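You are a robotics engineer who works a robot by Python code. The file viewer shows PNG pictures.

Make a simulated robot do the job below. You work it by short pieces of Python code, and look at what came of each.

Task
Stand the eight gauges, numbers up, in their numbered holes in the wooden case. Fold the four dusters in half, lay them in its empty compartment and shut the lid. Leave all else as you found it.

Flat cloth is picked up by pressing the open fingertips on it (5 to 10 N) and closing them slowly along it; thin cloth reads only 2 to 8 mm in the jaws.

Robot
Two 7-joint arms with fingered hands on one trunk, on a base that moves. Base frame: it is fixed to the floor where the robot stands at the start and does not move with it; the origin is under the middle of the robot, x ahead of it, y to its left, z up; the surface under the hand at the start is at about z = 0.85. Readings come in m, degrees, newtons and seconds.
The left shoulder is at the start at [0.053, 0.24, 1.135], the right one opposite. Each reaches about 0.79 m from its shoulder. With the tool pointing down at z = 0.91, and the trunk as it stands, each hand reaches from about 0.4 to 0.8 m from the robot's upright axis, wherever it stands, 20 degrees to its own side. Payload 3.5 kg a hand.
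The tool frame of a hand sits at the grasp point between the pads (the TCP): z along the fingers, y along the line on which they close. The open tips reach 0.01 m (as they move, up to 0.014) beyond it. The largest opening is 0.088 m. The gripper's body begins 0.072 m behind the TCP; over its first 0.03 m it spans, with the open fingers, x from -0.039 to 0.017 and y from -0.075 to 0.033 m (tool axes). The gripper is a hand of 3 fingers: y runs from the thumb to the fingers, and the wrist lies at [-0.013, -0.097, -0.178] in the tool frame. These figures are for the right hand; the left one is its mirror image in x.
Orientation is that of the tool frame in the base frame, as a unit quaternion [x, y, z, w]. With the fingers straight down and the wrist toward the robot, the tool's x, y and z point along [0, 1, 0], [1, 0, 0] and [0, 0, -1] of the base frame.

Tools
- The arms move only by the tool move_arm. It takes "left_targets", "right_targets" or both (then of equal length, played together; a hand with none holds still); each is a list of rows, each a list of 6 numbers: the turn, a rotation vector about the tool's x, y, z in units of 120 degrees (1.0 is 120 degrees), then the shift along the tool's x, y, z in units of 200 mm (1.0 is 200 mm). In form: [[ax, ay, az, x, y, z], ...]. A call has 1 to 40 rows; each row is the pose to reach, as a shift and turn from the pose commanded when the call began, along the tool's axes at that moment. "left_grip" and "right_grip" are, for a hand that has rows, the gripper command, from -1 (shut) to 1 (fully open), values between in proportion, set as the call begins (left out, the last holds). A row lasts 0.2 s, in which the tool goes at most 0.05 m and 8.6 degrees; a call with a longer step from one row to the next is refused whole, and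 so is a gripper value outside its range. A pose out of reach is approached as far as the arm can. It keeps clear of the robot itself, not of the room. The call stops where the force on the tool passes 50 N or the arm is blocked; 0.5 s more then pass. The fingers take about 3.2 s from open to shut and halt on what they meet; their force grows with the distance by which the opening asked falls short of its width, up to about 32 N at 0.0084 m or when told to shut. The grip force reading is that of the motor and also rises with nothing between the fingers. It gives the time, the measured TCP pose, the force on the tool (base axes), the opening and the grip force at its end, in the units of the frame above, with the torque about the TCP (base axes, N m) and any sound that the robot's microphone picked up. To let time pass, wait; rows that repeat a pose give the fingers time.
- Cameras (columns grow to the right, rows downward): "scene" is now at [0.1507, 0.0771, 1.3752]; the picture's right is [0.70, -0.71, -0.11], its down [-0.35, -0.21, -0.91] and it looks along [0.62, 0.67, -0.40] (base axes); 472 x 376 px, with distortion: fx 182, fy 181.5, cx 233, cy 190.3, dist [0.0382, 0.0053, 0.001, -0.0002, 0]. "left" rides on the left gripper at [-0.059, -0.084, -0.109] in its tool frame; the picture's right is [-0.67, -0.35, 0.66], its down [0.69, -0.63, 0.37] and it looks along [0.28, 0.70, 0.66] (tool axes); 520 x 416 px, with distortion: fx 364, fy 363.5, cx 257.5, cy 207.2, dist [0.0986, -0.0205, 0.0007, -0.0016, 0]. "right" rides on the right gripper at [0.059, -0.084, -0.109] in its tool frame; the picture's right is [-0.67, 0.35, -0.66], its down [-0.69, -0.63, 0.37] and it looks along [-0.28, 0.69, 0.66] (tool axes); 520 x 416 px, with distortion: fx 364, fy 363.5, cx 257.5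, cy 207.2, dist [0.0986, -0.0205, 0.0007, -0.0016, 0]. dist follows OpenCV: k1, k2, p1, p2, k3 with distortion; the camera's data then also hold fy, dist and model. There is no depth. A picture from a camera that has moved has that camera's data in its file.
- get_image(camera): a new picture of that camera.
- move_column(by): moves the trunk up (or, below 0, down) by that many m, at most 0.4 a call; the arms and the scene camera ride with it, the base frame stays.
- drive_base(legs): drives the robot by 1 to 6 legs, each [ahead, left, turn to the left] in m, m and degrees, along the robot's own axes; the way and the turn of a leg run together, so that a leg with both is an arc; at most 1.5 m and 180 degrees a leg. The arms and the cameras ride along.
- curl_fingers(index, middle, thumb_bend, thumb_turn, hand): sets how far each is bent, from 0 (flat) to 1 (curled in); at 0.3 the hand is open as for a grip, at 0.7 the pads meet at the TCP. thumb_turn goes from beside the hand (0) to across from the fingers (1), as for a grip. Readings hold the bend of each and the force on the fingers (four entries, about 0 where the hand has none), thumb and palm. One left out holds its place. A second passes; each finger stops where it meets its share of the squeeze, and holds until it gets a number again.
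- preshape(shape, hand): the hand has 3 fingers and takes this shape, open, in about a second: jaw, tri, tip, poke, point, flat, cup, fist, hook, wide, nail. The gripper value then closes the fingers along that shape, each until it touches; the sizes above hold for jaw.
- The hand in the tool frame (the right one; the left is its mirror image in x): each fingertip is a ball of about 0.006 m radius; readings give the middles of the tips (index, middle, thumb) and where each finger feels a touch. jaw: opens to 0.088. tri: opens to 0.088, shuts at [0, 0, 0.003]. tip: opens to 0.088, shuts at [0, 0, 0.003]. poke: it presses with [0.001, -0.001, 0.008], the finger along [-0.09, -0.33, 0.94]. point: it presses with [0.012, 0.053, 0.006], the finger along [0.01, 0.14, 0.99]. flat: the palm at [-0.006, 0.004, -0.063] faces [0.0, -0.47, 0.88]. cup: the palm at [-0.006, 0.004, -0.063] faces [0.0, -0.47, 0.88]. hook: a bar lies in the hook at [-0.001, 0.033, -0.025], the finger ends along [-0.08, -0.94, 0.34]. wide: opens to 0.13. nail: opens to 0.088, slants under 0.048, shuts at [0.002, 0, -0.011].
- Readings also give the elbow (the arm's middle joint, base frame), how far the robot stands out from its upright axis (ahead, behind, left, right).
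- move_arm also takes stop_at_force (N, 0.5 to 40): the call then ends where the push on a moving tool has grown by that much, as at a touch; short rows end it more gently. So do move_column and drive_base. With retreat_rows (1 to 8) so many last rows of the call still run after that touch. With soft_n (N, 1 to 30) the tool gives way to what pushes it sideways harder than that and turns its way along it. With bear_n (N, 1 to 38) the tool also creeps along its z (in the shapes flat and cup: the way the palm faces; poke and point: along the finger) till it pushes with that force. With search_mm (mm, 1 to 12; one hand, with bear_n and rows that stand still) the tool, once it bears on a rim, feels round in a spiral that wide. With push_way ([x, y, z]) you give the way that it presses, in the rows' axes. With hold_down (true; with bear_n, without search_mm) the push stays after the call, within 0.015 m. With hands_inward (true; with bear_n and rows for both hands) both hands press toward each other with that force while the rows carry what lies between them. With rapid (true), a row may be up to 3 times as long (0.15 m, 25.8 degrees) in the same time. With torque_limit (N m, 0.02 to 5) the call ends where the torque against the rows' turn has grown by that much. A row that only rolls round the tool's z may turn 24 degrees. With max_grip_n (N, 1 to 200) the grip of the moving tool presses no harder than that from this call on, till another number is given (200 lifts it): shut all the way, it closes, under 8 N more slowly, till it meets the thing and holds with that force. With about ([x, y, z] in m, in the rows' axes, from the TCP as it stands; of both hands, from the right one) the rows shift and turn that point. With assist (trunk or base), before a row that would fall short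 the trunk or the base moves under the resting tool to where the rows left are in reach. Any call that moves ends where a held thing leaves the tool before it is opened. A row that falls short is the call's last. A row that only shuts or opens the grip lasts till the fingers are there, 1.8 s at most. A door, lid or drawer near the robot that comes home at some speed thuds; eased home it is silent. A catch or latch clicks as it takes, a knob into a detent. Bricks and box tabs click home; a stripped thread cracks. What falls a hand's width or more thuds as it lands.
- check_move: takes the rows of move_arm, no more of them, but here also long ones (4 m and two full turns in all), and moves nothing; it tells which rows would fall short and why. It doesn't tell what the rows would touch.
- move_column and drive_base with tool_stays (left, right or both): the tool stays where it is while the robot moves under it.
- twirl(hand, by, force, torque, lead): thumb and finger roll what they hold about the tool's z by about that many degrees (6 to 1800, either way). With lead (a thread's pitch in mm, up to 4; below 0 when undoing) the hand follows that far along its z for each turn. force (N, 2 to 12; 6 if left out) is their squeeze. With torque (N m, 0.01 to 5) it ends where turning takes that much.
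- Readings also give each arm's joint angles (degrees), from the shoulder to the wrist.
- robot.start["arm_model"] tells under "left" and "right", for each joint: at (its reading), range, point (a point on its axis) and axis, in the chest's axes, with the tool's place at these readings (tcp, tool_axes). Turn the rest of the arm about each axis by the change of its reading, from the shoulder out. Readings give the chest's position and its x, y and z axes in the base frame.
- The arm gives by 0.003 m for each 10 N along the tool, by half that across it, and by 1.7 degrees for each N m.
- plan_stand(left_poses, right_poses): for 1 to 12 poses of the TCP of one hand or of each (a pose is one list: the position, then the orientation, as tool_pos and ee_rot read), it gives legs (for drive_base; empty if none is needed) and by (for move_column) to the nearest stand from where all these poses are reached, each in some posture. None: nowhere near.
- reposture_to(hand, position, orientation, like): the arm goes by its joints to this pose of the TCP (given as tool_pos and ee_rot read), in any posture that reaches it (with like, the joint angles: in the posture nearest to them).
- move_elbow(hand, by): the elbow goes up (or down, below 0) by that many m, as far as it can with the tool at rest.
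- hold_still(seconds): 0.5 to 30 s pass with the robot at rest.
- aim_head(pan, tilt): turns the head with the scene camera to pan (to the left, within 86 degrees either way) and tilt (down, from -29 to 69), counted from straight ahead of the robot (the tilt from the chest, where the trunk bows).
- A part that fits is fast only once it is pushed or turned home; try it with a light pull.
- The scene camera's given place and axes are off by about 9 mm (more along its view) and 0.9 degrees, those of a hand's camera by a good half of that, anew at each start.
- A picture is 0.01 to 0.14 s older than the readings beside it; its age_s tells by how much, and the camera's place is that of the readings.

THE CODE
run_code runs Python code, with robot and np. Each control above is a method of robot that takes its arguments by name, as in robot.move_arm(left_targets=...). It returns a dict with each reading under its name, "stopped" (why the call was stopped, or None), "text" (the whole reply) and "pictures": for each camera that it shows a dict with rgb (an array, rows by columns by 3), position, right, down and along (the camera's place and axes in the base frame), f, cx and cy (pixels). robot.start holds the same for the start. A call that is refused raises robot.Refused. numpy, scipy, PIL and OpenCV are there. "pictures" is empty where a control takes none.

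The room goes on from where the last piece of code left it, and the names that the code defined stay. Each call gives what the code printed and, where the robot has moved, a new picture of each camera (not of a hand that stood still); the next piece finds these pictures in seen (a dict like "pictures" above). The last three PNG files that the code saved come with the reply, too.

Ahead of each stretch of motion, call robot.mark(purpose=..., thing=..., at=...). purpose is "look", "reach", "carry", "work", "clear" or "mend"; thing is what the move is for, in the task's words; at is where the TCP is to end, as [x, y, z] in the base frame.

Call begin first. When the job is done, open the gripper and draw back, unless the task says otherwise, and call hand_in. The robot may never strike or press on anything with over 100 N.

Request:
begin()

```text
The code runs in /workdir/runs/start0.
clock: 0.0
left_tool_pos: [0.3785, 0.4277, 1.1895]
left_ee_rot: [0.707, 0.707, -0.001, -0.001]
left_wrist_force: [0.0, 0.0, 0.0]
left_wrist_torque: [0.0, 0.0, 0.0]
left_width: 0.0876
left_grip_force: 0.0
left_shape: jaw
left_bend: [0.3, 0.3, 0.3, 0.97]
left_finger forces: [0.1, 0.0, 0.0, 0.0, 0.0, 0.0]
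left_fingertips: [[-0.0041, 0.0485, 0.0026], [0.0092, 0.05, 0.0027], [-0.0003, -0.0496, 0.0013]]
left_joint angles: [-5.6, 97.3, 56.9, 110.8, 134.9, -113.9, 63.3]
left_elbow: [0.075, 0.536, 1.193]
right_tool_pos: [0.4616, 0.0735, 1.1473]
right_ee_rot: [0.707, 0.707, -0.001, 0.0]
right_wrist_force: [0.0, 0.0, 0.0]
right_wrist_torque: [0.0, 0.0, 0.0]
right_width: 0.0876
right_grip_force: 0.1
right_shape: jaw
right_bend: [0.3, 0.3, 0.3, 0.97]
right_finger forces: [0.0, 0.0, 0.0, 0.0, 0.1, 0.0]
right_fingertips: [[0.0052, 0.0491, 0.0022], [-0.0083, 0.0501, 0.0028], [0.0001, -0.0504, 0.0013]]
right_joint angles: [133.6, 33.7, -85.5, 95.0, -120.7, 98.6, -119.6]
right_elbow: [0.317, -0.225, 1.344]
trunk travel left (down, up): [-0.216, 0.238]
robot x, y, heading: [0.0004, 0.0006, 0.1]
stands out: [0.52, 0.23, 0.6, 0.3]
chest position: [0.0182, 0.0021, 1.139]
chest axes: [[0.9883, -0.0003, -0.1526], [0.0, 1.0, -0.0019], [0.1526, 0.0018, 0.9883]]
head pan, tilt: [44.9, 17.2]
at 0 s; pictures: scene, right, left
```

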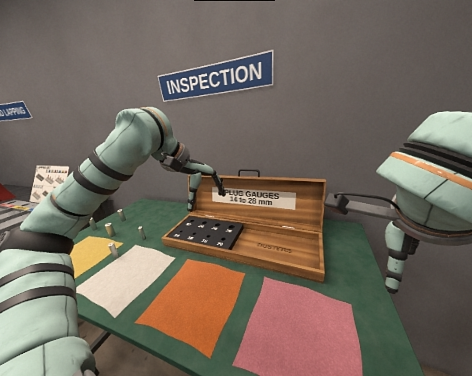

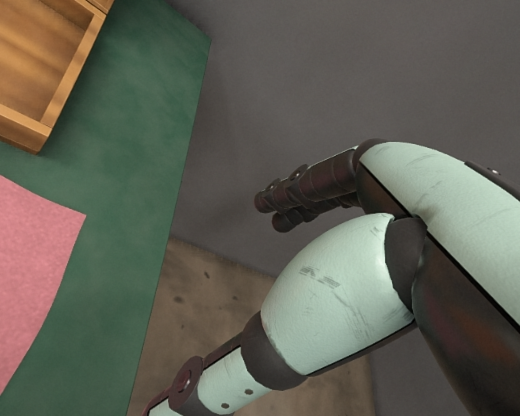

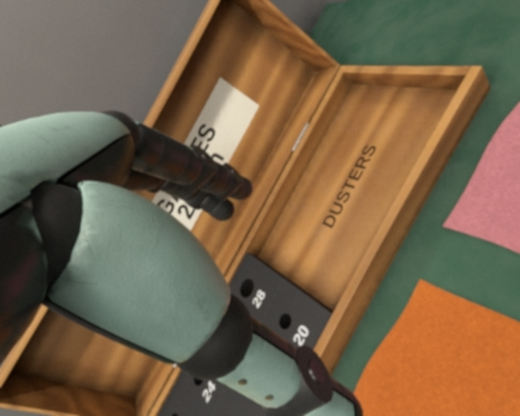

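```python
import numpy as np, cv2
from PIL import Image
s=robot.start
print(s.keys())
for k,v in s['pictures'].items():
    print(k,{a:(b if a!='rgb' else b.shape) for a,b in v.items()})
print(s['arm_model'])
print([m for m in dir(robot) if not m.startswith('_')])
def up(rgb,name,f=3,box=None):
    im=Image.fromarray(np.asarray(rgb).astype(np.uint8))
    if box: im=im.crop(box)
    im=im.resize((int(im.width*f),int(im.height*f)),Image.LANCZOS); im.save(name)
up(s['pictures']['scene']['rgb'],'a.png',3)
```

```text
dict_keys(['stopped', 'text', 'clock', 'left_tool_pos', 'left_ee_rot', 'left_wrist_force', 'left_wrist_torque', 'left_width', 'left_grip_force', 'left_shape', 'left_bend', 'left_finger forces', 'left_fingertips', 'left_joint angles', 'left_elbow', 'right_tool_pos', 'right_ee_rot', 'right_wrist_force', 'right_wrist_torque', 'right_width', 'right_grip_force', 'right_shape', 'right_bend', 'right_finger forces', 'right_fingertips', 'right_joint angles', 'right_elbow', 'trunk travel left (down, up)', 'robot x, y, heading', 'stands out', 'chest position', 'chest axes', 'head pan, tilt', 'pictures', 'arm_model'])
scene {'position': array([0.1507, 0.0771, 1.3752]), 'right': array([ 0.697 , -0.7091, -0.1063]), 'down': array([-0.3528, -0.2101, -0.9118]), 'along': array([ 0.6243,  0.673 , -0.3966]), 'f': 182.0, 'cx': 233.0, 'cy': 190.3, 'fy': 181.5, 'dist': array([ 0.0382,  0.0053,  0.001 , -0.0002,  0.    ]), 'model': 'radial', 'age_s': 0.043, 'rgb': (376, 472, 3)}
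right {'position': array([0.3776, 0.1331, 1.2564]), 'right': array([ 0.3504, -0.6681,  0.6565]), 'down': array([-0.6296, -0.6869, -0.363 ]), 'along': array([ 0.6934, -0.2861, -0.6613]), 'f': 364.0, 'cx': 257.5, 'cy': 207.2, 'fy': 363.5, 'dist': array([ 0.0986, -0.0205,  0.0007, -0.0016,  0.    ]), 'model': 'radial', 'age_s': 0.025, 'rgb': (416, 520, 3)}
left {'position': array([0.2945, 0.3688, 1.299 ]), 'right': array([-0.3493, -0.6709, -0.6541]), 'down': array([-0.6299,  0.6849, -0.3663]), 'along': array([ 0.6937,  0.2841, -0.6619]), 'f': 364.0, 'cx': 257.5, 'cy': 207.2, 'fy': 363.5, 'dist': array([ 0.0986, -0.0205,  0.0007, -0.0016,  0.    ]), 'model': 'radial', 'age_s': 0.044, 'rgb': (416, 520, 3)}
{'left': {'at': [-5.62, 97.27, 56.89, 110.77, 134.85, -113.87, 63.28], 'range': [[-66.0, 170.0], [-23.0, 147.0], [-147.0, 147.0], [2.0, 144.0], [-164.0, 164.0], [-164.0, 164.0], [-172.0, 172.0]], 'point': [[0.0369, 0.1709, 0.0012], [0.035, 0.2383, 0.0014], [0.0334, 0.3278, 0.0131], [0.0477, 0.5342, 0.0627], [0.1074, 0.5202, 0.1365], [0.2218, 0.4355, 0.2689], [0.2612, 0.4356, 0.2306]], 'axis': [[0.001, -0.9548, -0.2973], [0.9954, 0.0294, -0.091], [0.0175, -0.9915, -0.129], [0.7824, 0.0939, -0.6156], [-0.5882, 0.4359, -0.6811], [-0.8976, -0.3888, -0.208], [-0.7176, -0.0023, 0.6964]], 'slides': [False, False, False, False, False, False, False], 'tcp': [0.3449, 0.4233, 0.108], 'tool_axes': [[0.0, 1.0, 0.0033], [0.9881, -0.0005, 0.154], [0.154, 0.0032, -0.9881]]}, 'right': {'at': [133.57, 33.7, -85.53, 94.96, -120.68, 98.59, -119.57], 'range': [[-66.0, 170.0], [-23.0, 147.0], [-147.0, 147.0], [2.0, 144.0], [-164.0, 164.0], [-164.0, 164.0], [-172.0, 172.0]], 'point': [[0.037, -0.1751, 0.0006], [0.0514, -0.2326, 0.0326], [0.114, -0.2396, 0.0974], [0.2644, -0.2274, 0.2474], [0.2931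, -0.1365, 0.2586], [0.3107, 0.056, 0.2389], [0.3502, 0.0562, 0.2005]], 'axis': [[-0.0005, -0.9559, 0.2938], [0.6911, -0.2126, -0.6908], [0.6929, -0.0774, 0.7169], [-0.705, 0.1361, 0.696], [0.0909, 0.9907, -0.1015], [-0.1668, 0.4292, -0.8877], [0.7169, 0.0022, -0.6971]], 'slides': [False, False, False, False, False, False, False], 'tcp': [0.4337, 0.0692, 0.078], 'tool_axes': [[-0.0008, 1.0, 0.0023], [0.9882, 0.0005, 0.153], [0.153, 0.0024, -0.9882]]}}
['Refused', 'start']
at 0 s; pictures: a.png
```

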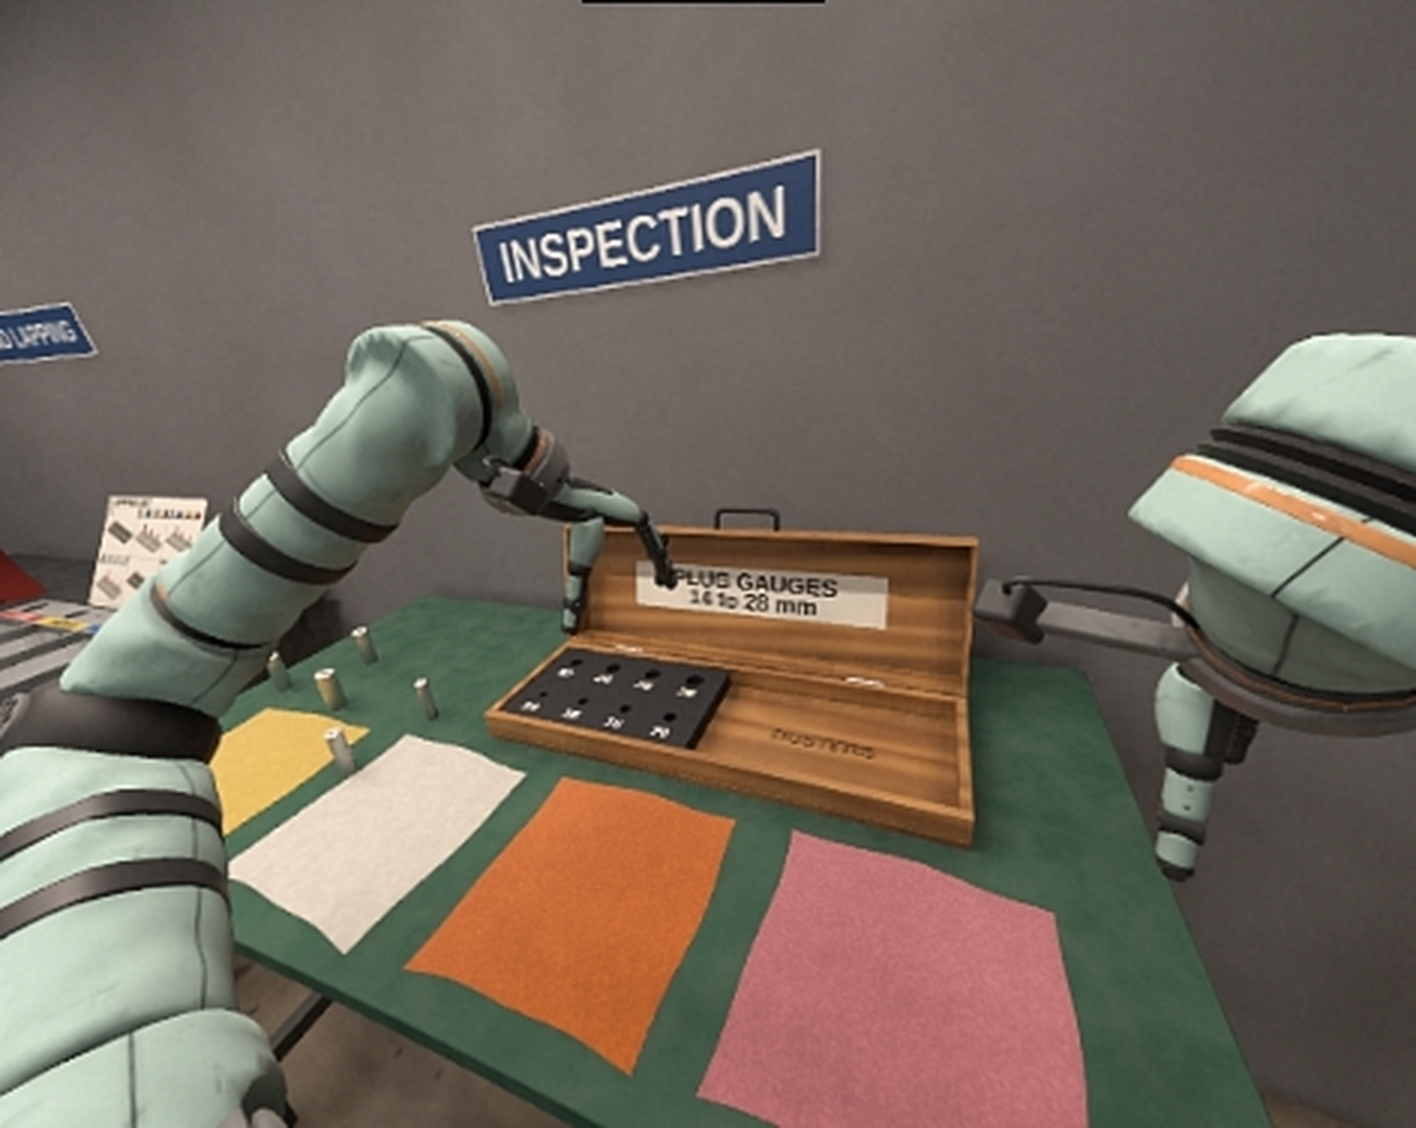

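```python
from scipy.spatial.transform import Rotation as Rot, Slerp
def KD(p):
    K=np.array([[p['f'],0,p['cx']],[0,p.get('fy',p['f']),p['cy']],[0,0,1.]]); return K,np.array(p.get('dist',np.zeros(5)),float)
def RC(p):
    R=np.array([p['right'],p['down'],p['along']],float)
    u,_,vt=np.linalg.svd(R); return u@vt
def ray(p,u,v):
    K,D=KD(p)
    x=cv2.undistortPointsIter(np.array([[[u,v]]],float),K,D,None,None,(3,100,1e-10))[0,0]
    d=RC(p).T@np.array([x[0],x[1],1.]); return d/np.linalg.norm(d)
def hit(p,u,v,z=0.85):
    d=ray(p,u,v); o=np.array(p['position']); return o+d*(z-o[2])/d[2]
def proj(p,P):
    P=np.atleast_2d(np.array(P,float)); K,D=KD(p)
    c=(P-np.array(p['position']))@RC(p).T
    z=np.maximum(c[:,2],1e-4); x=c[:,0]/z; y=c[:,1]/z; r2=x*x+y*y
    k=1+D[0]*r2+D[1]*r2*r2+D[4]*r2**3
    xd=x*k+2*D[2]*x*y+D[3]*(r2+2*x*x); yd=y*k+D[2]*(r2+2*y*y)+2*D[3]*x*y
    uv=np.stack([K[0,0]*xd+K[0,2],K[1,1]*yd+K[1,2]],1)
    lim=1.3 if p['f']>300 else 4
    uv[(c[:,2]<0.01)|(r2>lim)]=-1000
    return uv
def tri(obs):
    A=np.zeros((3,3)); b=np.zeros(3)
    for p,u,v in obs:
        d=ray(p,u,v); M=np.eye(3)-np.outer(d,d); A+=M; b+=M@np.array(p['position'])
    X=np.linalg.solve(A,b)
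    return X,[np.round(proj(p,X)[0]-[u,v],1) for p,u,v in obs]
def ortho(p,xr,yr,z=0.85,res=0.001,name=None,grid=0.1):
    # picture up = +x, picture left = +y
    xs=np.arange(xr[1],xr[0],-res); ys=np.arange(yr[1],yr[0],-res)
    X,Y=np.meshgrid(xs,ys,indexing='ij')
    uv=proj(p,np.stack([X.ravel(),Y.ravel(),np.full(X.size,z)],1)).astype(np.float32)
    im=cv2.remap(np.asarray(p['rgb']).astype(np.uint8),uv[:,0].reshape(X.shape),uv[:,1].reshape(X.shape),cv2.INTER_CUBIC)
    if grid:
        ov=im.copy()
        for x in np.arange(np.ceil(xr[0]/grid)*grid,xr[1],grid):
            r=int(round((xr[1]-x)/res)); cv2.line(ov,(0,r),(im.shape[1],r),(0,255,255),1); cv2.putText(im,'%.2f'%x,(2,r-2),0,0.45,(255,255,0),1);cv2.putText(ov,'%.2f'%x,(2,r-2),0,0.45,(255,255,0),1)
        for y in np.arange(np.ceil(yr[0]/grid)*grid,yr[1],grid):
            c=int(round((yr[1]-y)/res)); cv2.line(ov,(c,0),(c,im.shape[0]),(0,255,255),1); cv2.putText(im,'%.2f'%y,(c+2,12),0,0.45,(255,255,0),1);cv2.putText(ov,'%.2f'%y,(c+2,12),0,0.45,(255,255,0),1)
        im=cv2.addWeighted(im,0.65,ov,0.35,0)
    if name: Image.fromarray(im).save(name)
    return im
P0=s['pictures']
ortho(P0['scene'],(0.0,1.0),(-0.2,1.6),res=0.0012,name='a.png')
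ortho(P0['left'],(0.2,1.0),(0.0,1.0),res=0.001,name='b.png')
ortho(P0['right'],(0.2,1.0),(-0.2,0.8),res=0.001,name='c.png');
```

```text
at 0 s; pictures: a.png, b.png, c.png
```

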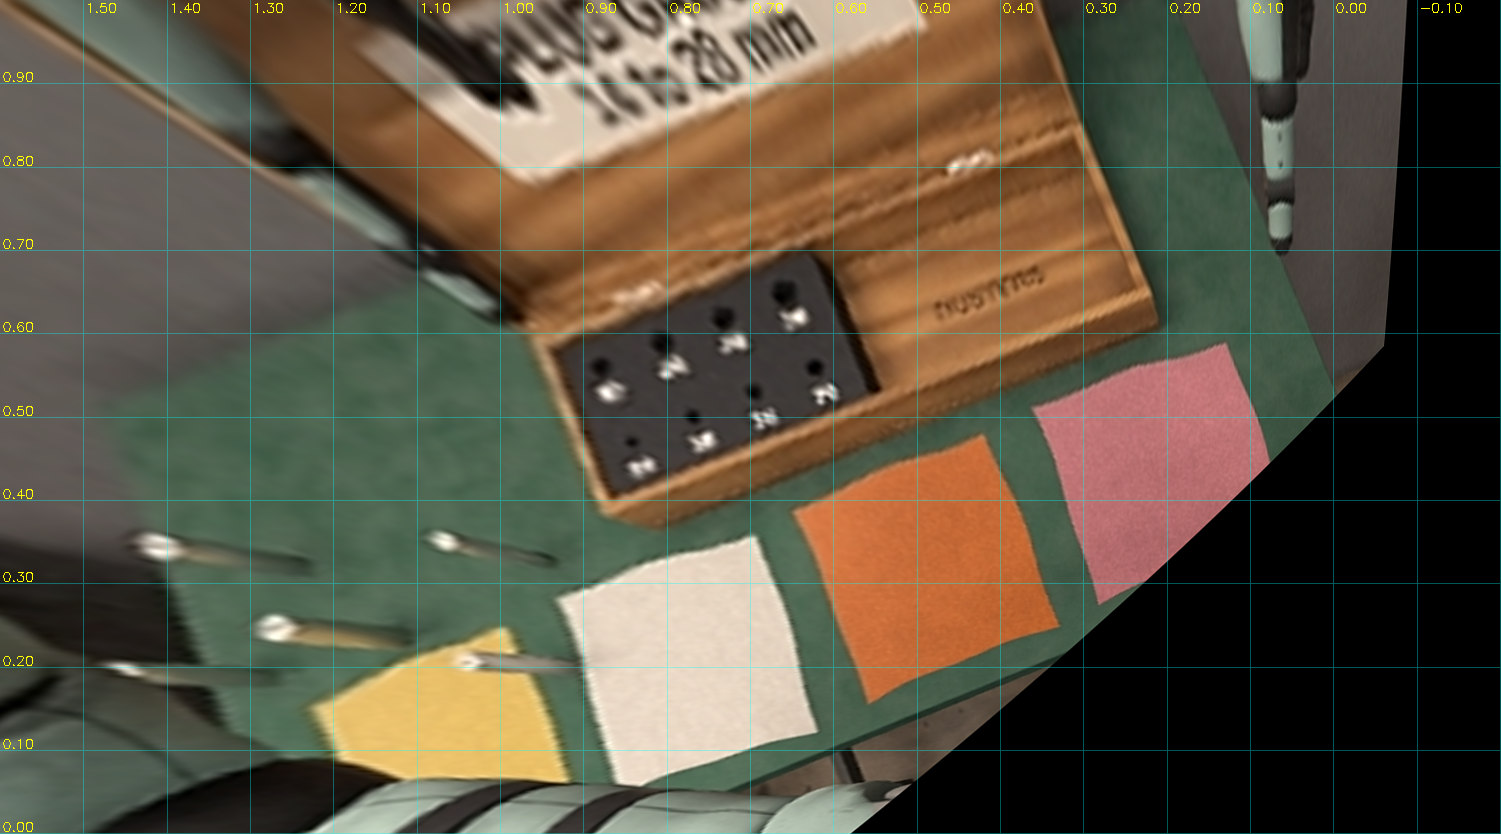

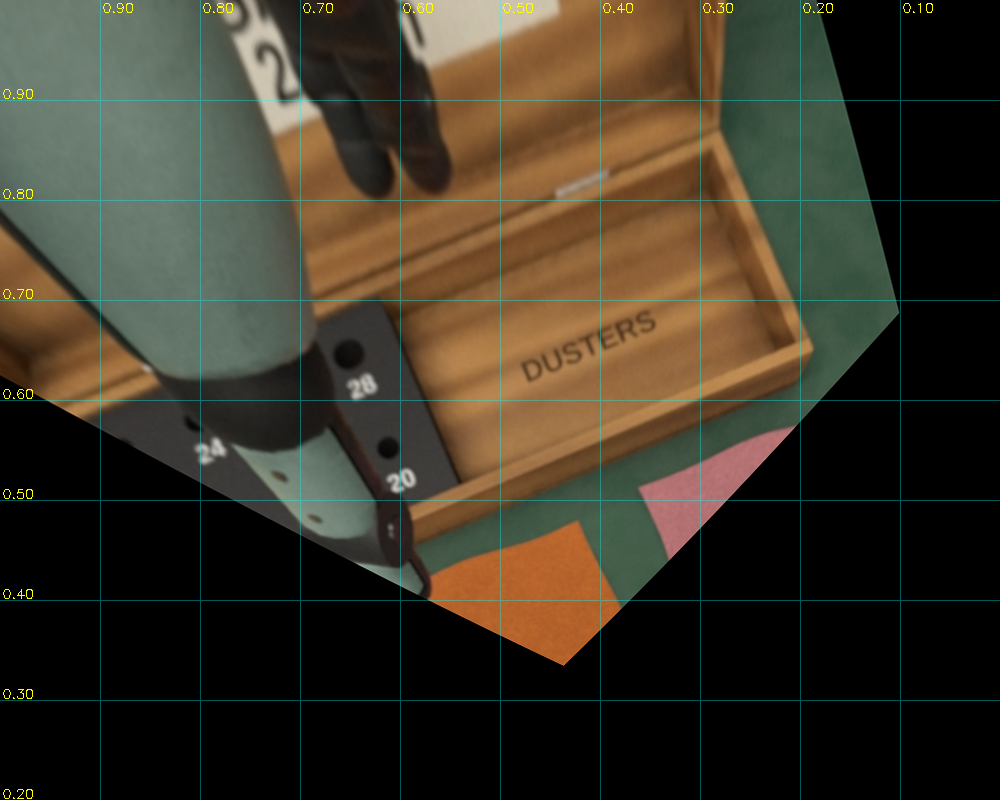

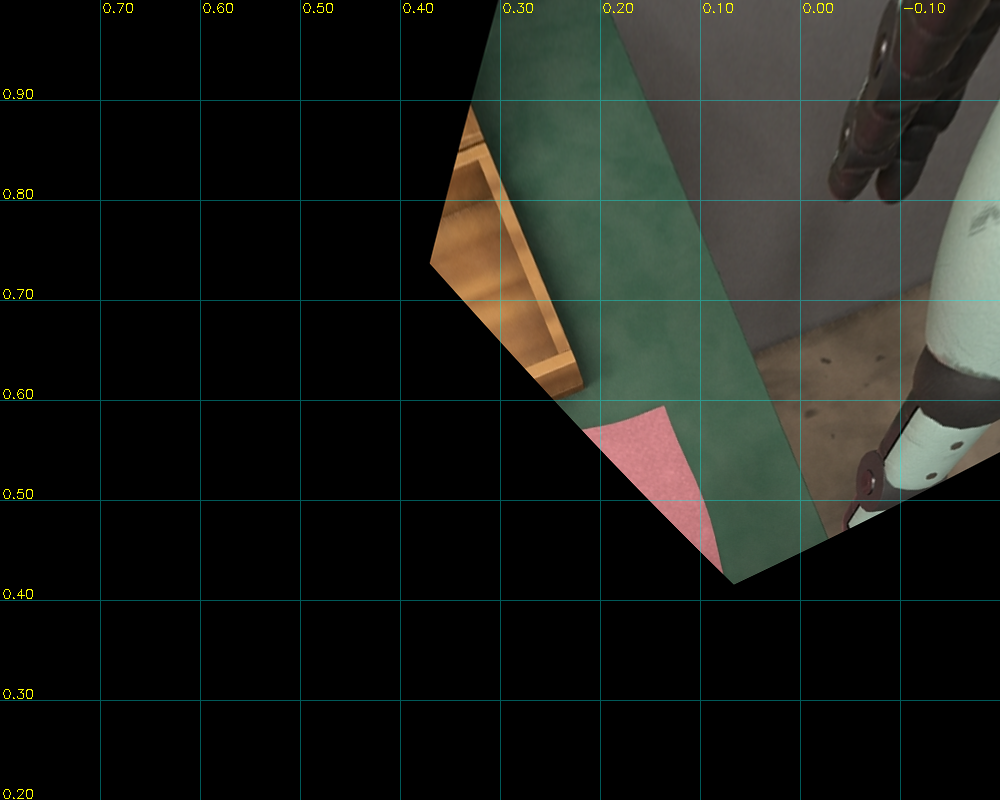

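```python
robot.mark(purpose="look",thing="the gauges and the way along the table",at=list(s['left_tool_pos']))
r=robot.aim_head(pan=82,tilt=45)
print(r['text'])
p=robot.get_image(camera='scene')
print(p.keys())
P1=p['pictures']['scene']
up(P1['rgb'],'a.png',3)
```

```text
clock: 1.4
left_tool_pos: [0.3785, 0.4276, 1.1896]
left_ee_rot: [0.707, 0.707, -0.001, 0.0]
left_wrist_force: [-0.2, -0.1, -0.4]
left_wrist_torque: [0.0, -0.11, 0.02]
left_width: 0.0876
left_grip_force: 0.1
left_shape: jaw
left_bend: [0.3, 0.3, 0.3, 0.97]
left_finger forces: [0.0, 0.1, 0.0, 0.0, 0.1, 0.1]
left_fingertips: [[-0.0041, 0.0485, 0.0026], [0.0092, 0.05, 0.0027], [-0.0003, -0.0496, 0.0013]]
left_joint angles: [-5.6, 97.3, 56.9, 110.7, 134.9, -113.9, 63.3]
left_elbow: [0.075, 0.536, 1.193]
right_tool_pos: [0.4614, 0.0737, 1.1473]
right_ee_rot: [0.707, 0.707, -0.002, -0.001]
right_wrist_force: [1.0, 0.4, 0.7]
right_wrist_torque: [0.01, 0.1, -0.19]
right_width: 0.0876
right_grip_force: 0.1
right_shape: jaw
right_bend: [0.3, 0.3, 0.3, 0.97]
right_finger forces: [0.0, 0.1, 0.1, 0.0, 0.0, 0.0]
right_fingertips: [[0.0052, 0.0491, 0.0022], [-0.0083, 0.0501, 0.0028], [0.0001, -0.0504, 0.0013]]
right_joint angles: [133.6, 33.6, -85.5, 94.8, -120.6, 98.6, -119.7]
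right_elbow: [0.317, -0.224, 1.344]
trunk travel left (down, up): [-0.216, 0.238]
robot x, y, heading: [0.0004, 0.0006, 0.1]
stands out: [0.52, 0.23, 0.6, 0.3]
chest position: [0.0182, 0.0021, 1.139]
chest axes: [[0.9883, -0.0003, -0.1526], [0.0, 1.0, -0.0019], [0.1526, 0.0019, 0.9883]]
head pan, tilt: [81.9, 44.9]
dict_keys(['stopped', 'text', 'taken', 'pictures'])
at 1 s; pictures: scene, a.png
```

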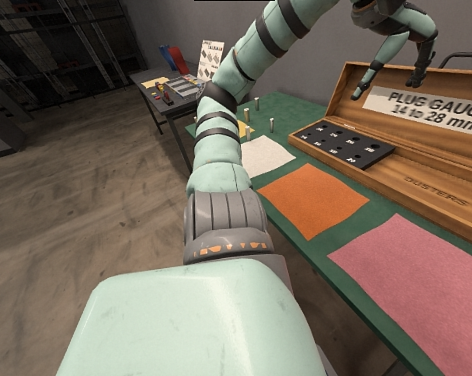

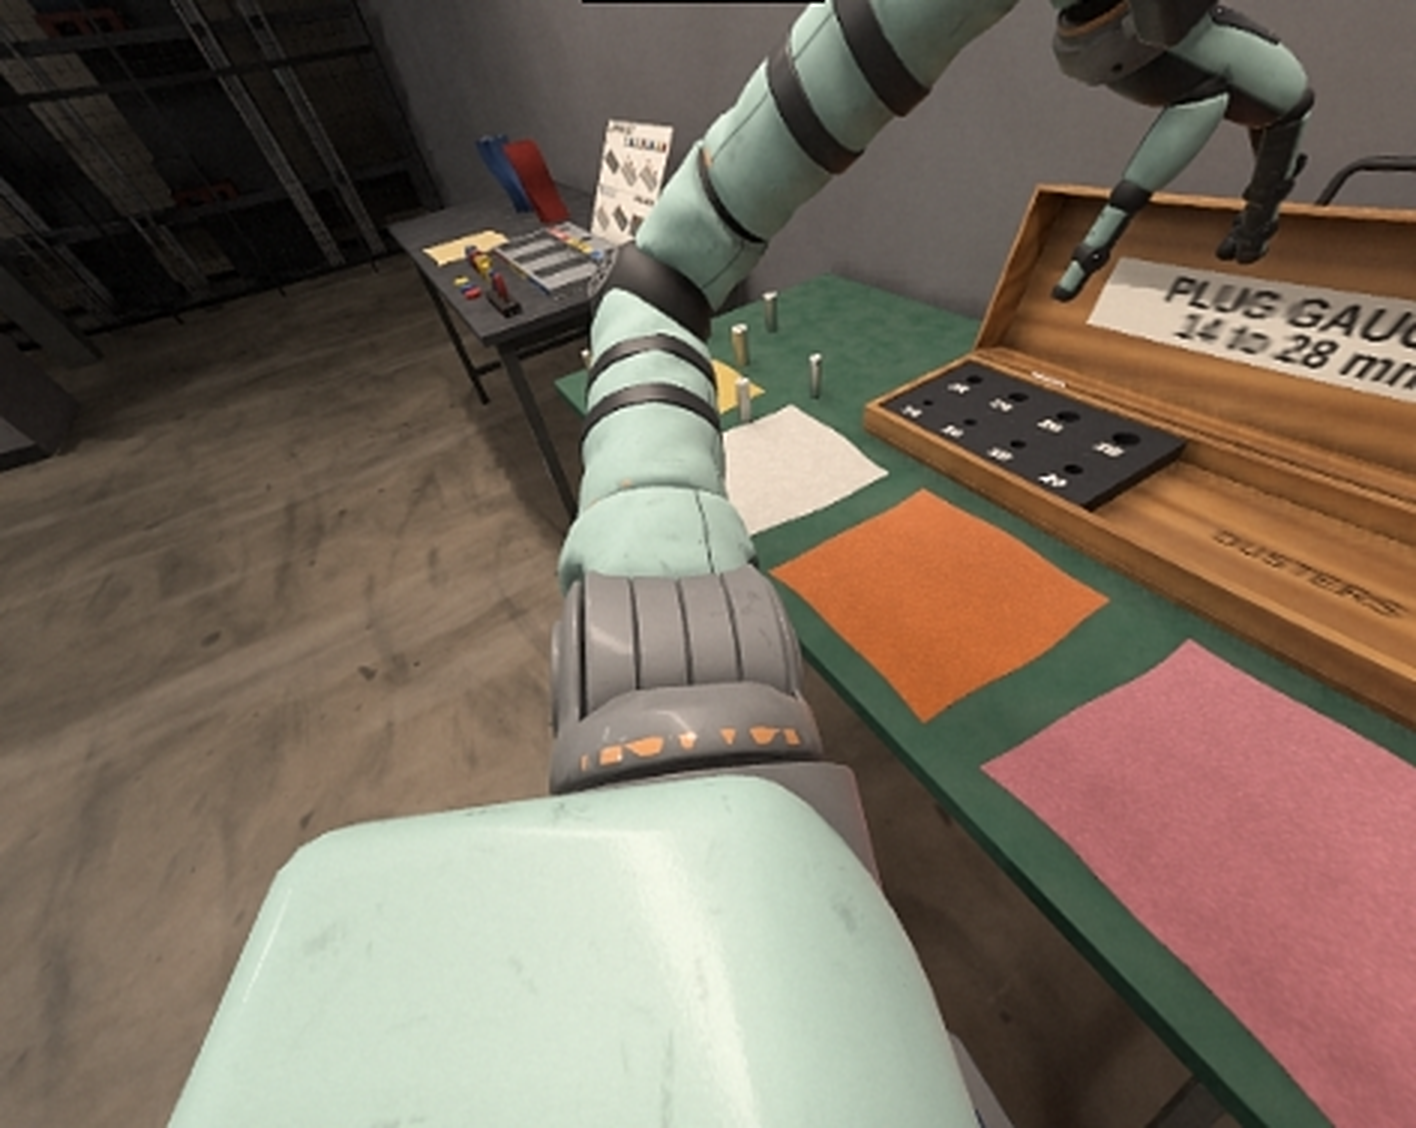

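```python
TH=np.radians(22.3)
U=np.array([np.cos(TH),np.sin(TH),0]); V=np.array([-np.sin(TH),np.cos(TH),0]); Z=np.array([0,0,1.])
def T(P): P=np.array(P); return np.array([P@U,P@V,P[2]])
def W(u,v,z): return u*U+v*V+z*Z
def ortho2(p,ur,vr,z=0.85,res=0.001,name=None,grid=0.1):
    us=np.arange(ur[1],ur[0],-res); vs=np.arange(vr[1],vr[0],-res)
    A,B=np.meshgrid(us,vs,indexing='ij')
    Pw=A.ravel()[:,None]*U+B.ravel()[:,None]*V+z*Z
    uv=proj(p,Pw).astype(np.float32)
    im=cv2.remap(np.asarray(p['rgb']).astype(np.uint8),uv[:,0].reshape(A.shape),uv[:,1].reshape(A.shape),cv2.INTER_CUBIC)
    if grid:
        ov=im.copy()
        for x in np.arange(np.ceil(ur[0]/grid)*grid,ur[1],grid):
            r=int(round((ur[1]-x)/res)); cv2.line(ov,(0,r),(im.shape[1],r),(0,255,255),1)
            for I in (im,ov): cv2.putText(I,'%.2f'%x,(2,r-2),0,0.45,(255,255,0),1)
        for y in np.arange(np.ceil(vr[0]/grid)*grid,vr[1],grid):
            c=int(round((vr[1]-y)/res)); cv2.line(ov,(c,0),(c,im.shape[0]),(0,255,255),1)
            for I in (im,ov): cv2.putText(I,'%.2f'%y,(c+2,12),0,0.45,(255,255,0),1)
        im=cv2.addWeighted(im,0.7,ov,0.3,0)
    if name: Image.fromarray(im).save(name)
    return im
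ortho2(P1,(0.2,1.1),(-0.2,1.4),res=0.0012,name='a.png')
ortho2(P0['scene'],(0.2,1.1),(-0.2,1.4),res=0.0012,name='b.png')
# holes 28 and 20 seen by scene and left
print(T(tri([(P0['scene'],694/3,680/3),(P0['left'],247,288)])[0]))
print(T(tri([(P0['scene'],668/3,716/3),(P0['left'],286,321)])[0]))
print('case corner top', tri([(P0['scene'],975/3,812/3),(P0['left'],483,66),(P0['right'],51,128)]))
print('pink corner', tri([(P0['scene'],1055/3,912/3),(P0['right'],86,215)]))
print('pink corner', tri([(P0['scene'],792/3,831/3),(P0['left'],444,227),(P1,1188/3,640/3)]))
print('orange corner', tri([(P0['scene'],735/3,819/3),(P0['left'],421,280),(P1,1109/3,601/3)]))
```

```text
[0.83283212 0.35390219 0.86161359]
[0.72334431 0.34776386 0.87559722]
case corner top (array([0.60716097, 0.20992833, 0.90618277]), [array([-1.5, -1.6]), array([-2.6, -0.5]), array([1.8, 7.9])])
pink corner (array([0.60767822, 0.13318843, 0.82783675]), [array([-1.4, -0.4]), array([2.9, 1.2])])
pink corner (array([0.51567925, 0.36035961, 0.84039351]), [array([1.2, 0.5]), array([ 0.3, -1.1]), array([-2.1, -1.3])])
orange corner (array([0.48536196, 0.42233344, 0.8380806 ]), [array([0.8, 1.1]), array([-0.5, -2.9]), array([-1.8, -1.5])])
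at 1 s; pictures: a.png, b.png
```

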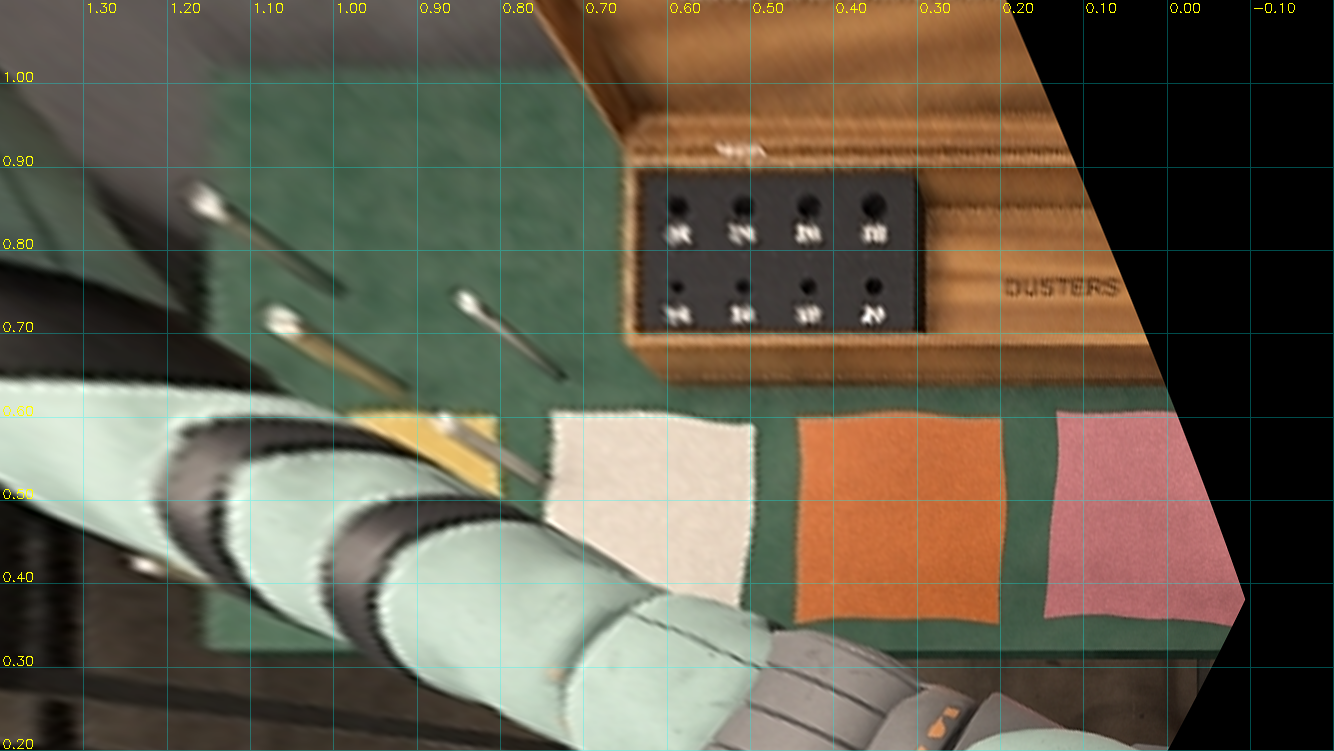

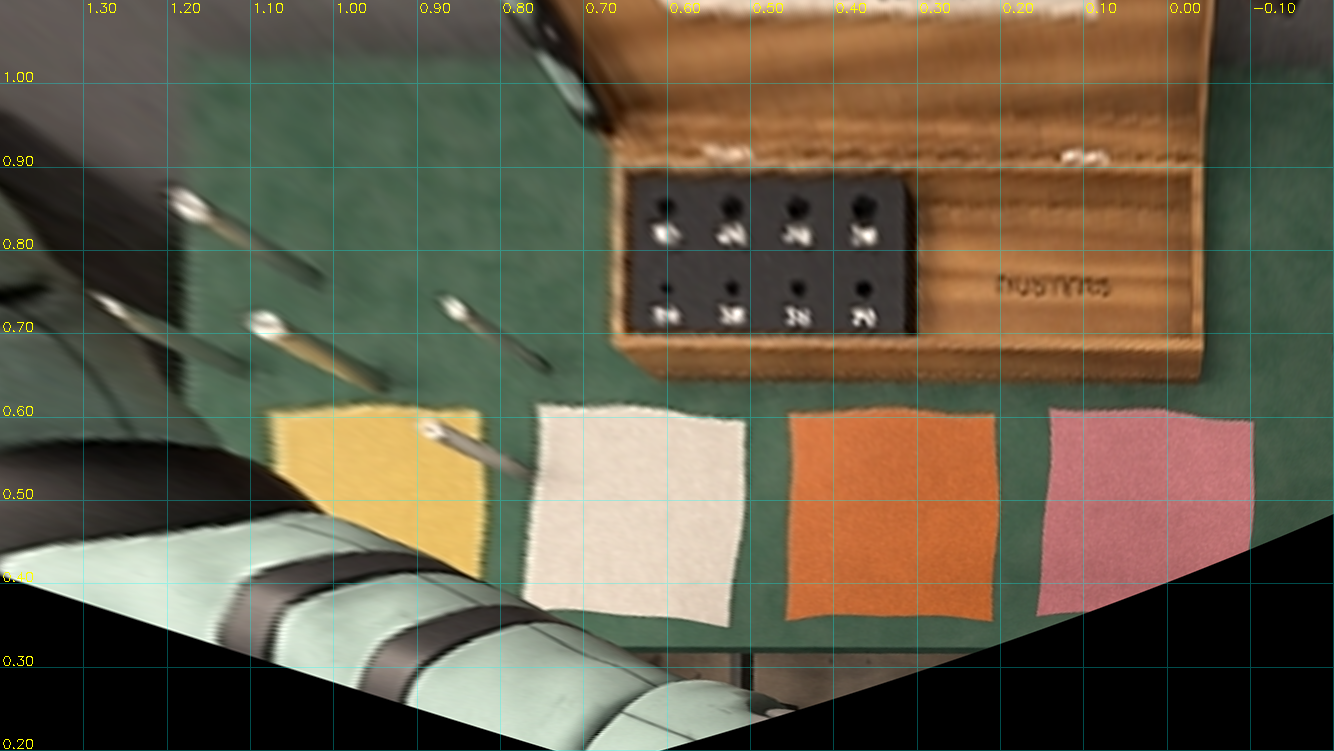

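```python
from scipy.optimize import least_squares
AM=s['arm_model']
def fk(hand,q,full=False):
    m=AM[hand]; R=np.eye(3); t=np.zeros(3); pts=[]
    for i in range(7):
        a=np.array(m['axis'][i]); a=a/np.linalg.norm(a); p=np.array(m['point'][i])
        pts.append(R@p+t)
        Ri=Rot.from_rotvec(a*np.radians(q[i]-m['at'][i])).as_matrix()
        t=t+R@(p-Ri@p); R=R@Ri
    P=R@np.array(m['tcp'])+t; Rt=R@np.array(m['tool_axes']).T
    return (P,Rt,pts) if full else (P,Rt)
def chest(r): return np.array(r['chest position']),np.array(r['chest axes']).T
cp,cR=chest(s)
for h in('left','right'):
    P,Rt,pts=fk(h,s[h+'_joint angles'],True); print(cp+cR@P,s[h+'_tool_pos'],np.round(cR@Rt,3))
    print([np.round(cp+cR@x,3) for x in pts])
def Rdown(yaw=0,pitch=0,roll=0):
    # table frame: yaw about z (0: fingers' side away from robot along U), pitch>0: tips lean away from the wrist
    R0=np.stack([V,U,-Z],1)
    return Rot.from_rotvec(Z*np.radians(yaw)).as_matrix()@R0@Rot.from_rotvec([-np.radians(pitch),0,0]).as_matrix()@Rot.from_rotvec([0,np.radians(roll),0]).as_matrix()
print(np.round(Rdown(0,20),2))
def pose(P,R): return list(map(float,P))+list(map(float,Rot.from_matrix(R).as_quat()))
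L=[pose(W(0.80,0.55,0.95),Rdown(-20)),pose(W(0.80,0.33,0.95),Rdown(-30)),pose(W(0.77,1.02,0.91),Rdown(20)),pose(W(0.67,1.11,0.91),Rdown(30)),pose(W(0.52,0.77,0.91),Rdown(0)),pose(W(0.40,1.09,0.91),Rdown(30))]
x=robot.plan_stand(left_poses=L); print(x)
```

```text
[0.37542184 0.42519019 1.19244157] [0.3785, 0.4277, 1.1895] [[ 0.001  1.     0.001]
 [ 1.    -0.001  0.002]
 [ 0.002  0.001 -1.   ]]
[array([0.055, 0.173, 1.134]), array([0.053, 0.24 , 1.135]), array([0.053, 0.33 , 1.146]), array([0.075, 0.536, 1.193]), array([0.145, 0.522, 1.257]), array([0.278, 0.438, 1.37 ]), array([0.311, 0.438, 1.326])]
[0.45844983 0.07145757 1.1500073 ] [0.4616, 0.0735, 1.1473] [[-0.002  1.     0.001]
 [ 1.     0.002  0.   ]
 [ 0.     0.001 -1.   ]]
[array([ 0.055, -0.173,  1.134]), array([ 0.074, -0.23 ,  1.164]), array([ 0.146, -0.237,  1.218]), array([ 0.317, -0.225,  1.344]), array([ 0.347, -0.134,  1.35 ]), array([0.361, 0.059, 1.328]), array([0.395, 0.059, 1.284])]
[[-0.38  0.87  0.32]
 [ 0.93  0.36  0.13]
 [ 0.    0.34 -0.94]]
{'stopped': None, 'text': 'legs: [[0.0, 0.45, 0.0], [0.0, 0.0, -15.0]]\nby: 0.0', 'legs': [[0.0, 0.45, 0.0], [0.0, 0.0, -15.0]], 'by': 0.0, 'pictures': {}}
at 1 s; pictures: scene
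```

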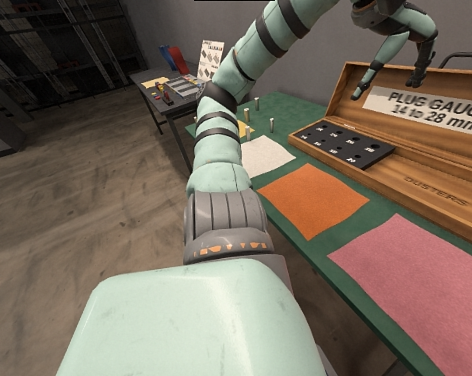

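```python
robot.mark(purpose="look",thing="the table's edge and the room for the base",at=list(s['left_tool_pos']))
r=robot.aim_head(pan=10,tilt=56)
P2=robot.get_image(camera='scene')['pictures']['scene']
print({a:b for a,b in P2.items() if a!='rgb'})
up(P2['rgb'],'a.png',3)
```

```text
{'position': array([0.143 , 0.0161, 1.311 ]), 'right': array([ 0.1716, -0.9849, -0.0247]), 'down': array([-0.892 , -0.1447, -0.4283]), 'along': array([ 0.4182,  0.0955, -0.9033]), 'f': 182.0, 'cx': 233.0, 'cy': 190.3, 'fy': 181.5, 'dist': array([ 0.0382,  0.0053,  0.001 , -0.0002,  0.    ]), 'model': 'radial', 'age_s': 0.022}
at 3 s; pictures: scene, a.png
```

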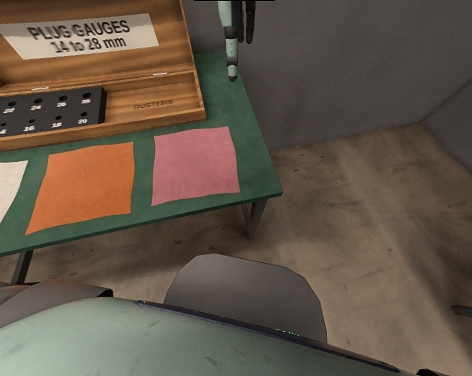

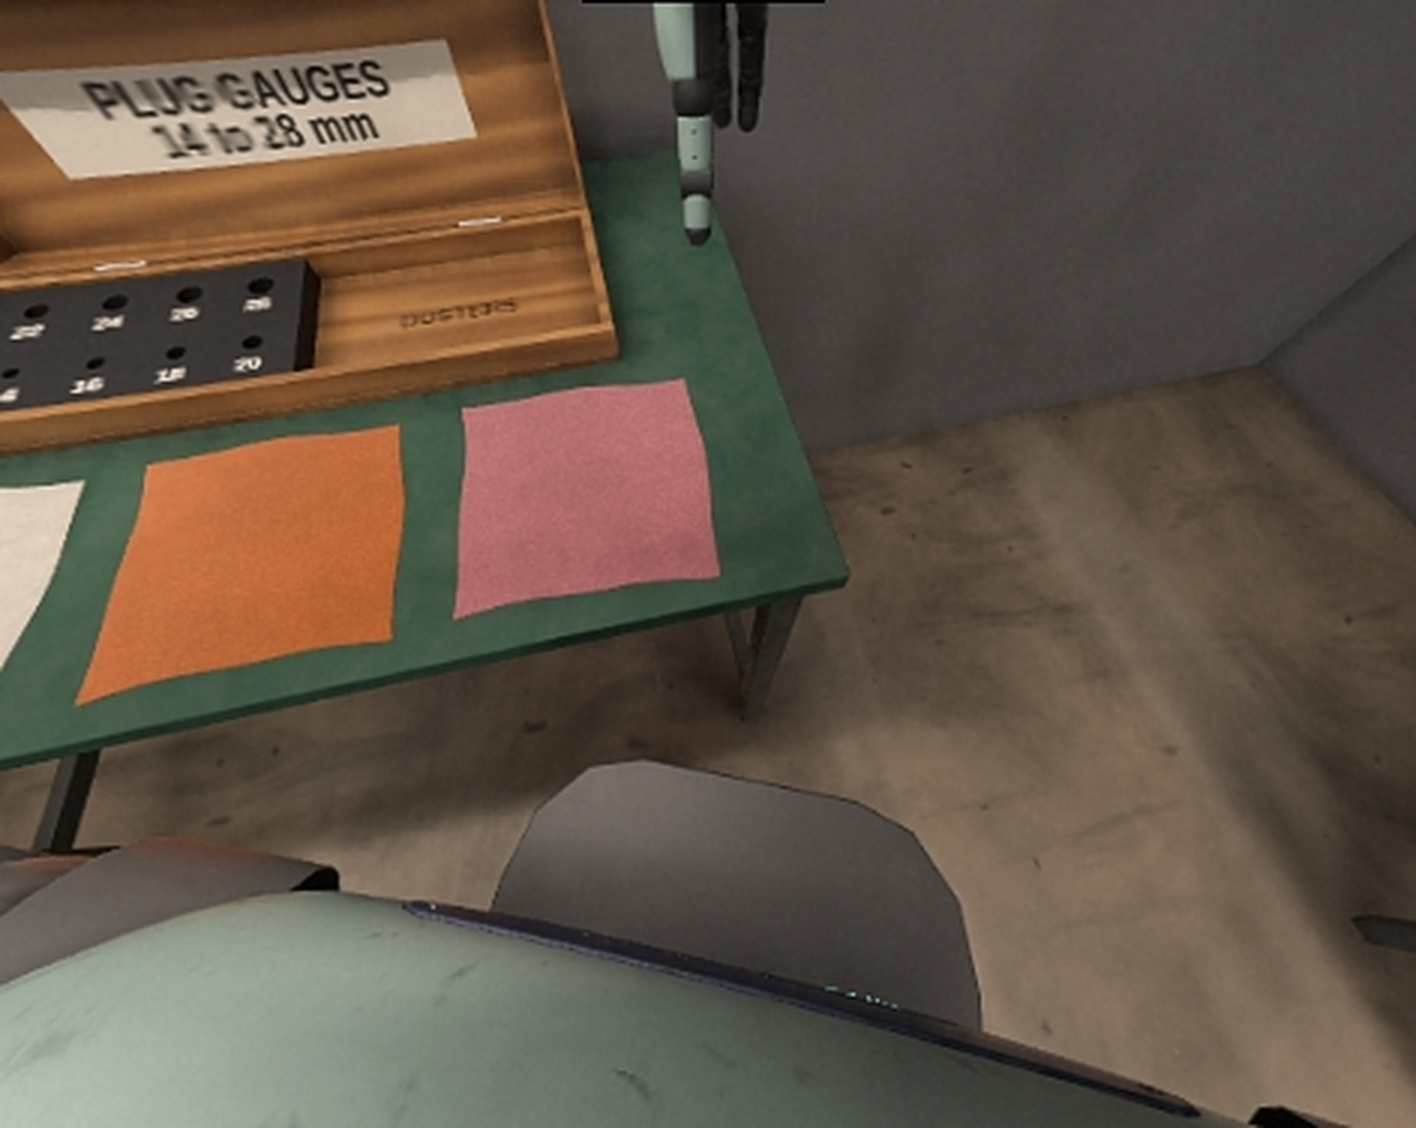

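```python
def ik(hand,P,R,cp,cR,q0,w=0.002):
    m=AM[hand]; lo=np.array(m['range'])[:,0]+3; hi=np.array(m['range'])[:,1]-3
    Pc=cR.T@(P-cp); Rc=cR.T@R; q0=np.clip(np.array(q0,float),lo+.01,hi-.01)
    def f(q):
        p,r_=fk(hand,q)
        return np.r_[(p-Pc)*100,Rot.from_matrix(r_@Rc.T).as_rotvec()*20,(q-q0)*w]
    o=least_squares(f,q0,bounds=(lo,hi),max_nfev=60)
    return o.x,np.linalg.norm(o.fun[:3])*10,np.degrees(np.linalg.norm(o.fun[3:6])/20)
def chest_at(u,v,hd):
    Rz=Rot.from_rotvec([0,0,TH+np.radians(hd)]).as_matrix()
    return W(u,v,0)+Rz@cp,Rz@cR
pts=[(0.80,0.33,0.97),(0.80,0.33,0.92),(0.71,0.33,0.92),(0.80,0.55,0.95),(0.71,0.55,0.92),(0.77,1.02,0.91),(0.67,1.11,0.91),(0.65,0.93,0.91),(0.66,0.73,0.91),(0.52,0.77,0.91),(0.39,1.09,0.91)]
for st in [(0.085,0.47,-30),(0.085,0.46,-20)]:
    c_,R_=chest_at(*st); sh=T(c_+R_@np.array(AM['left']['point'][1])); print(st,sh)
    for p_ in pts:
        az=np.degrees(np.arctan2(p_[1]-sh[1],p_[0]-sh[0]))
        out=[]
        for dy in(-25,0):
            q,e,a=ik('left',W(*p_),Rdown(az+dy),c_,R_,s['left_joint angles']); out.append((np.round(q).astype(int).tolist(),round(e,1)))
        print(p_,round(az),out)
for u_,v_ in[(248,259),(196,256),(165,300),(305,278),(326,335)]:
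    print([np.round(hit(P2,u_,v_,z),3) for z in (0.85,0.7,0.3)])
```

```text
(0.085, 0.47, -30) [0.25109894 0.65168353 1.13458985]
(0.8, 0.33, 0.97) -30 [([-63, 144, 59, 88, 110, -20, 19], np.float64(91.5)), ([-63, 144, 61, 91, 83, -30, 69], np.float64(92.6))]
(0.8, 0.33, 0.92) -30 [([-63, 144, 54, 91, 99, -14, 27], np.float64(112.3)), ([-63, 144, 55, 94, 72, -25, 78], np.float64(113.2))]
(0.71, 0.33, 0.92) -35 [([-63, 144, 56, 100, 91, -17, 36], np.float64(75.0)), ([-63, 144, 58, 104, 69, -31, 84], np.float64(77.7))]
(0.8, 0.55, 0.95) -10 [([39, 55, 1, 87, 83, -97, 32], np.float64(0.0)), ([40, 54, -3, 92, 71, -106, 65], np.float64(0.0))]
(0.71, 0.55, 0.92) -12 [([23, 55, 5, 110, 83, -98, 43], np.float64(0.0)), ([25, 56, -2, 115, 73, -110, 78], np.float64(0.0))]
(0.77, 1.02, 0.91) 35 [([-2, 75, 32, 49, 90, -70, 10], np.float64(0.0)), ([-6, 78, 25, 58, 76, -71, 52], np.float64(0.0))]
(0.67, 1.11, 0.91) 48 [([-24, 68, 54, 57, 87, -71, 15], np.float64(0.0)), ([-27, 70, 47, 64, 74, -74, 56], np.float64(0.0))]
(0.65, 0.93, 0.91) 35 [([-22, 51, 55, 103, 80, -92, 40], np.float64(0.0)), ([-25, 56, 49, 107, 71, -99, 77], np.float64(0.0))]
(0.66, 0.73, 0.91) 11 [([-13, 57, 34, 120, 82, -93, 48], np.float64(0.0)), ([-13, 64, 27, 124, 73, -102, 88], np.float64(0.0))]
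(0.52, 0.77, 0.91) 24 [([-63, 60, 51, 141, 71, -64, 65], np.float64(9.6)), ([-63, 72, 50, 141, 71, -84, 108], np.float64(21.3))]
(0.39, 1.09, 0.91) 72 [([-33, 21, 91, 110, 79, -106, 41], np.float64(0.0)), ([-38, 23, 82, 115, 69, -112, 77], np.float64(0.0))]
(0.085, 0.46, -20) [0.21702651 0.66776612 1.13458985]
(0.8, 0.33, 0.97) -30 [([-63, 144, 64, 96, 97, -16, 26], np.float64(155.9)), ([-63, 144, 65, 98, 73, -25, 72], np.float64(156.6))]
(0.8, 0.33, 0.92) -30 [([-63, 144, 60, 98, 85, -12, 36], np.float64(176.5)), ([-63, 144, 61, 100, 63, -22, 81], np.float64(177.0))]
(0.71, 0.33, 0.92) -34 [([-63, 144, 61, 106, 81, -14, 40], np.float64(135.7)), ([-63, 144, 62, 108, 63, -26, 83], np.float64(137.3))]
(0.8, 0.55, 0.95) -11 [([-63, 144, 51, 83, 122, -22, 13], np.float64(40.8)), ([-63, 144, 54, 87, 88, -33, 70], np.float64(42.3))]
(0.71, 0.55, 0.92) -13 [([-63, 144, 49, 94, 103, -21, 32], np.float64(2.7)), ([-63, 144, 52, 101, 76, -40, 89], np.float64(8.8))]
(0.77, 1.02, 0.91) 32 [([30, 72, 14, 40, 83, -73, 3], np.float64(0.0)), ([26, 72, 8, 51, 69, -75, 44], np.float64(0.0))]
(0.67, 1.11, 0.91) 44 [([-1, 75, 32, 51, 89, -70, 12], np.float64(0.0)), ([-5, 78, 24, 60, 75, -72, 52], np.float64(0.0))]
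(0.65, 0.93, 0.91) 31 [([-11, 62, 38, 97, 82, -85, 38], np.float64(0.0)), ([-13, 68, 31, 102, 72, -92, 76], np.float64(0.0))]
(0.66, 0.73, 0.91) 8 [([6, 61, 16, 114, 82, -91, 45], np.float64(0.0)), ([9, 64, 9, 119, 73, -104, 82], np.float64(0.0))]
(0.52, 0.77, 0.91) 19 [([-22, 47, 39, 141, 83, -102, 56], np.float64(0.0)), ([-63, 91, 48, 141, 64, -76, 113], np.float64(4.8))]
(0.39, 1.09, 0.91) 68 [([-30, 30, 78, 111, 79, -104, 42], np.float64(0.0)), ([-35, 34, 70, 115, 70, -110, 78], np.float64(0.0))]
[array([ 0.185, -0.001,  0.85 ]), array([ 0.199, -0.007,  0.7  ]), array([ 0.235, -0.021,  0.3  ])]
[array([0.171, 0.122, 0.85 ]), array([0.18 , 0.157, 0.7  ]), array([0.204, 0.249, 0.3  ])]
[array([0.074, 0.165, 0.85 ]), array([0.051, 0.213, 0.7  ]), array([-0.009,  0.342,  0.3  ])]
[array([ 0.168, -0.131,  0.85 ]), array([ 0.176, -0.179,  0.7  ]), array([ 0.198, -0.307,  0.3  ])]
[array([ 0.075, -0.17 ,  0.85 ]), array([ 0.053, -0.23 ,  0.7  ]), array([-0.005, -0.391,  0.3  ])]
at 3 s; pictures: none, as the robot has not moved
```

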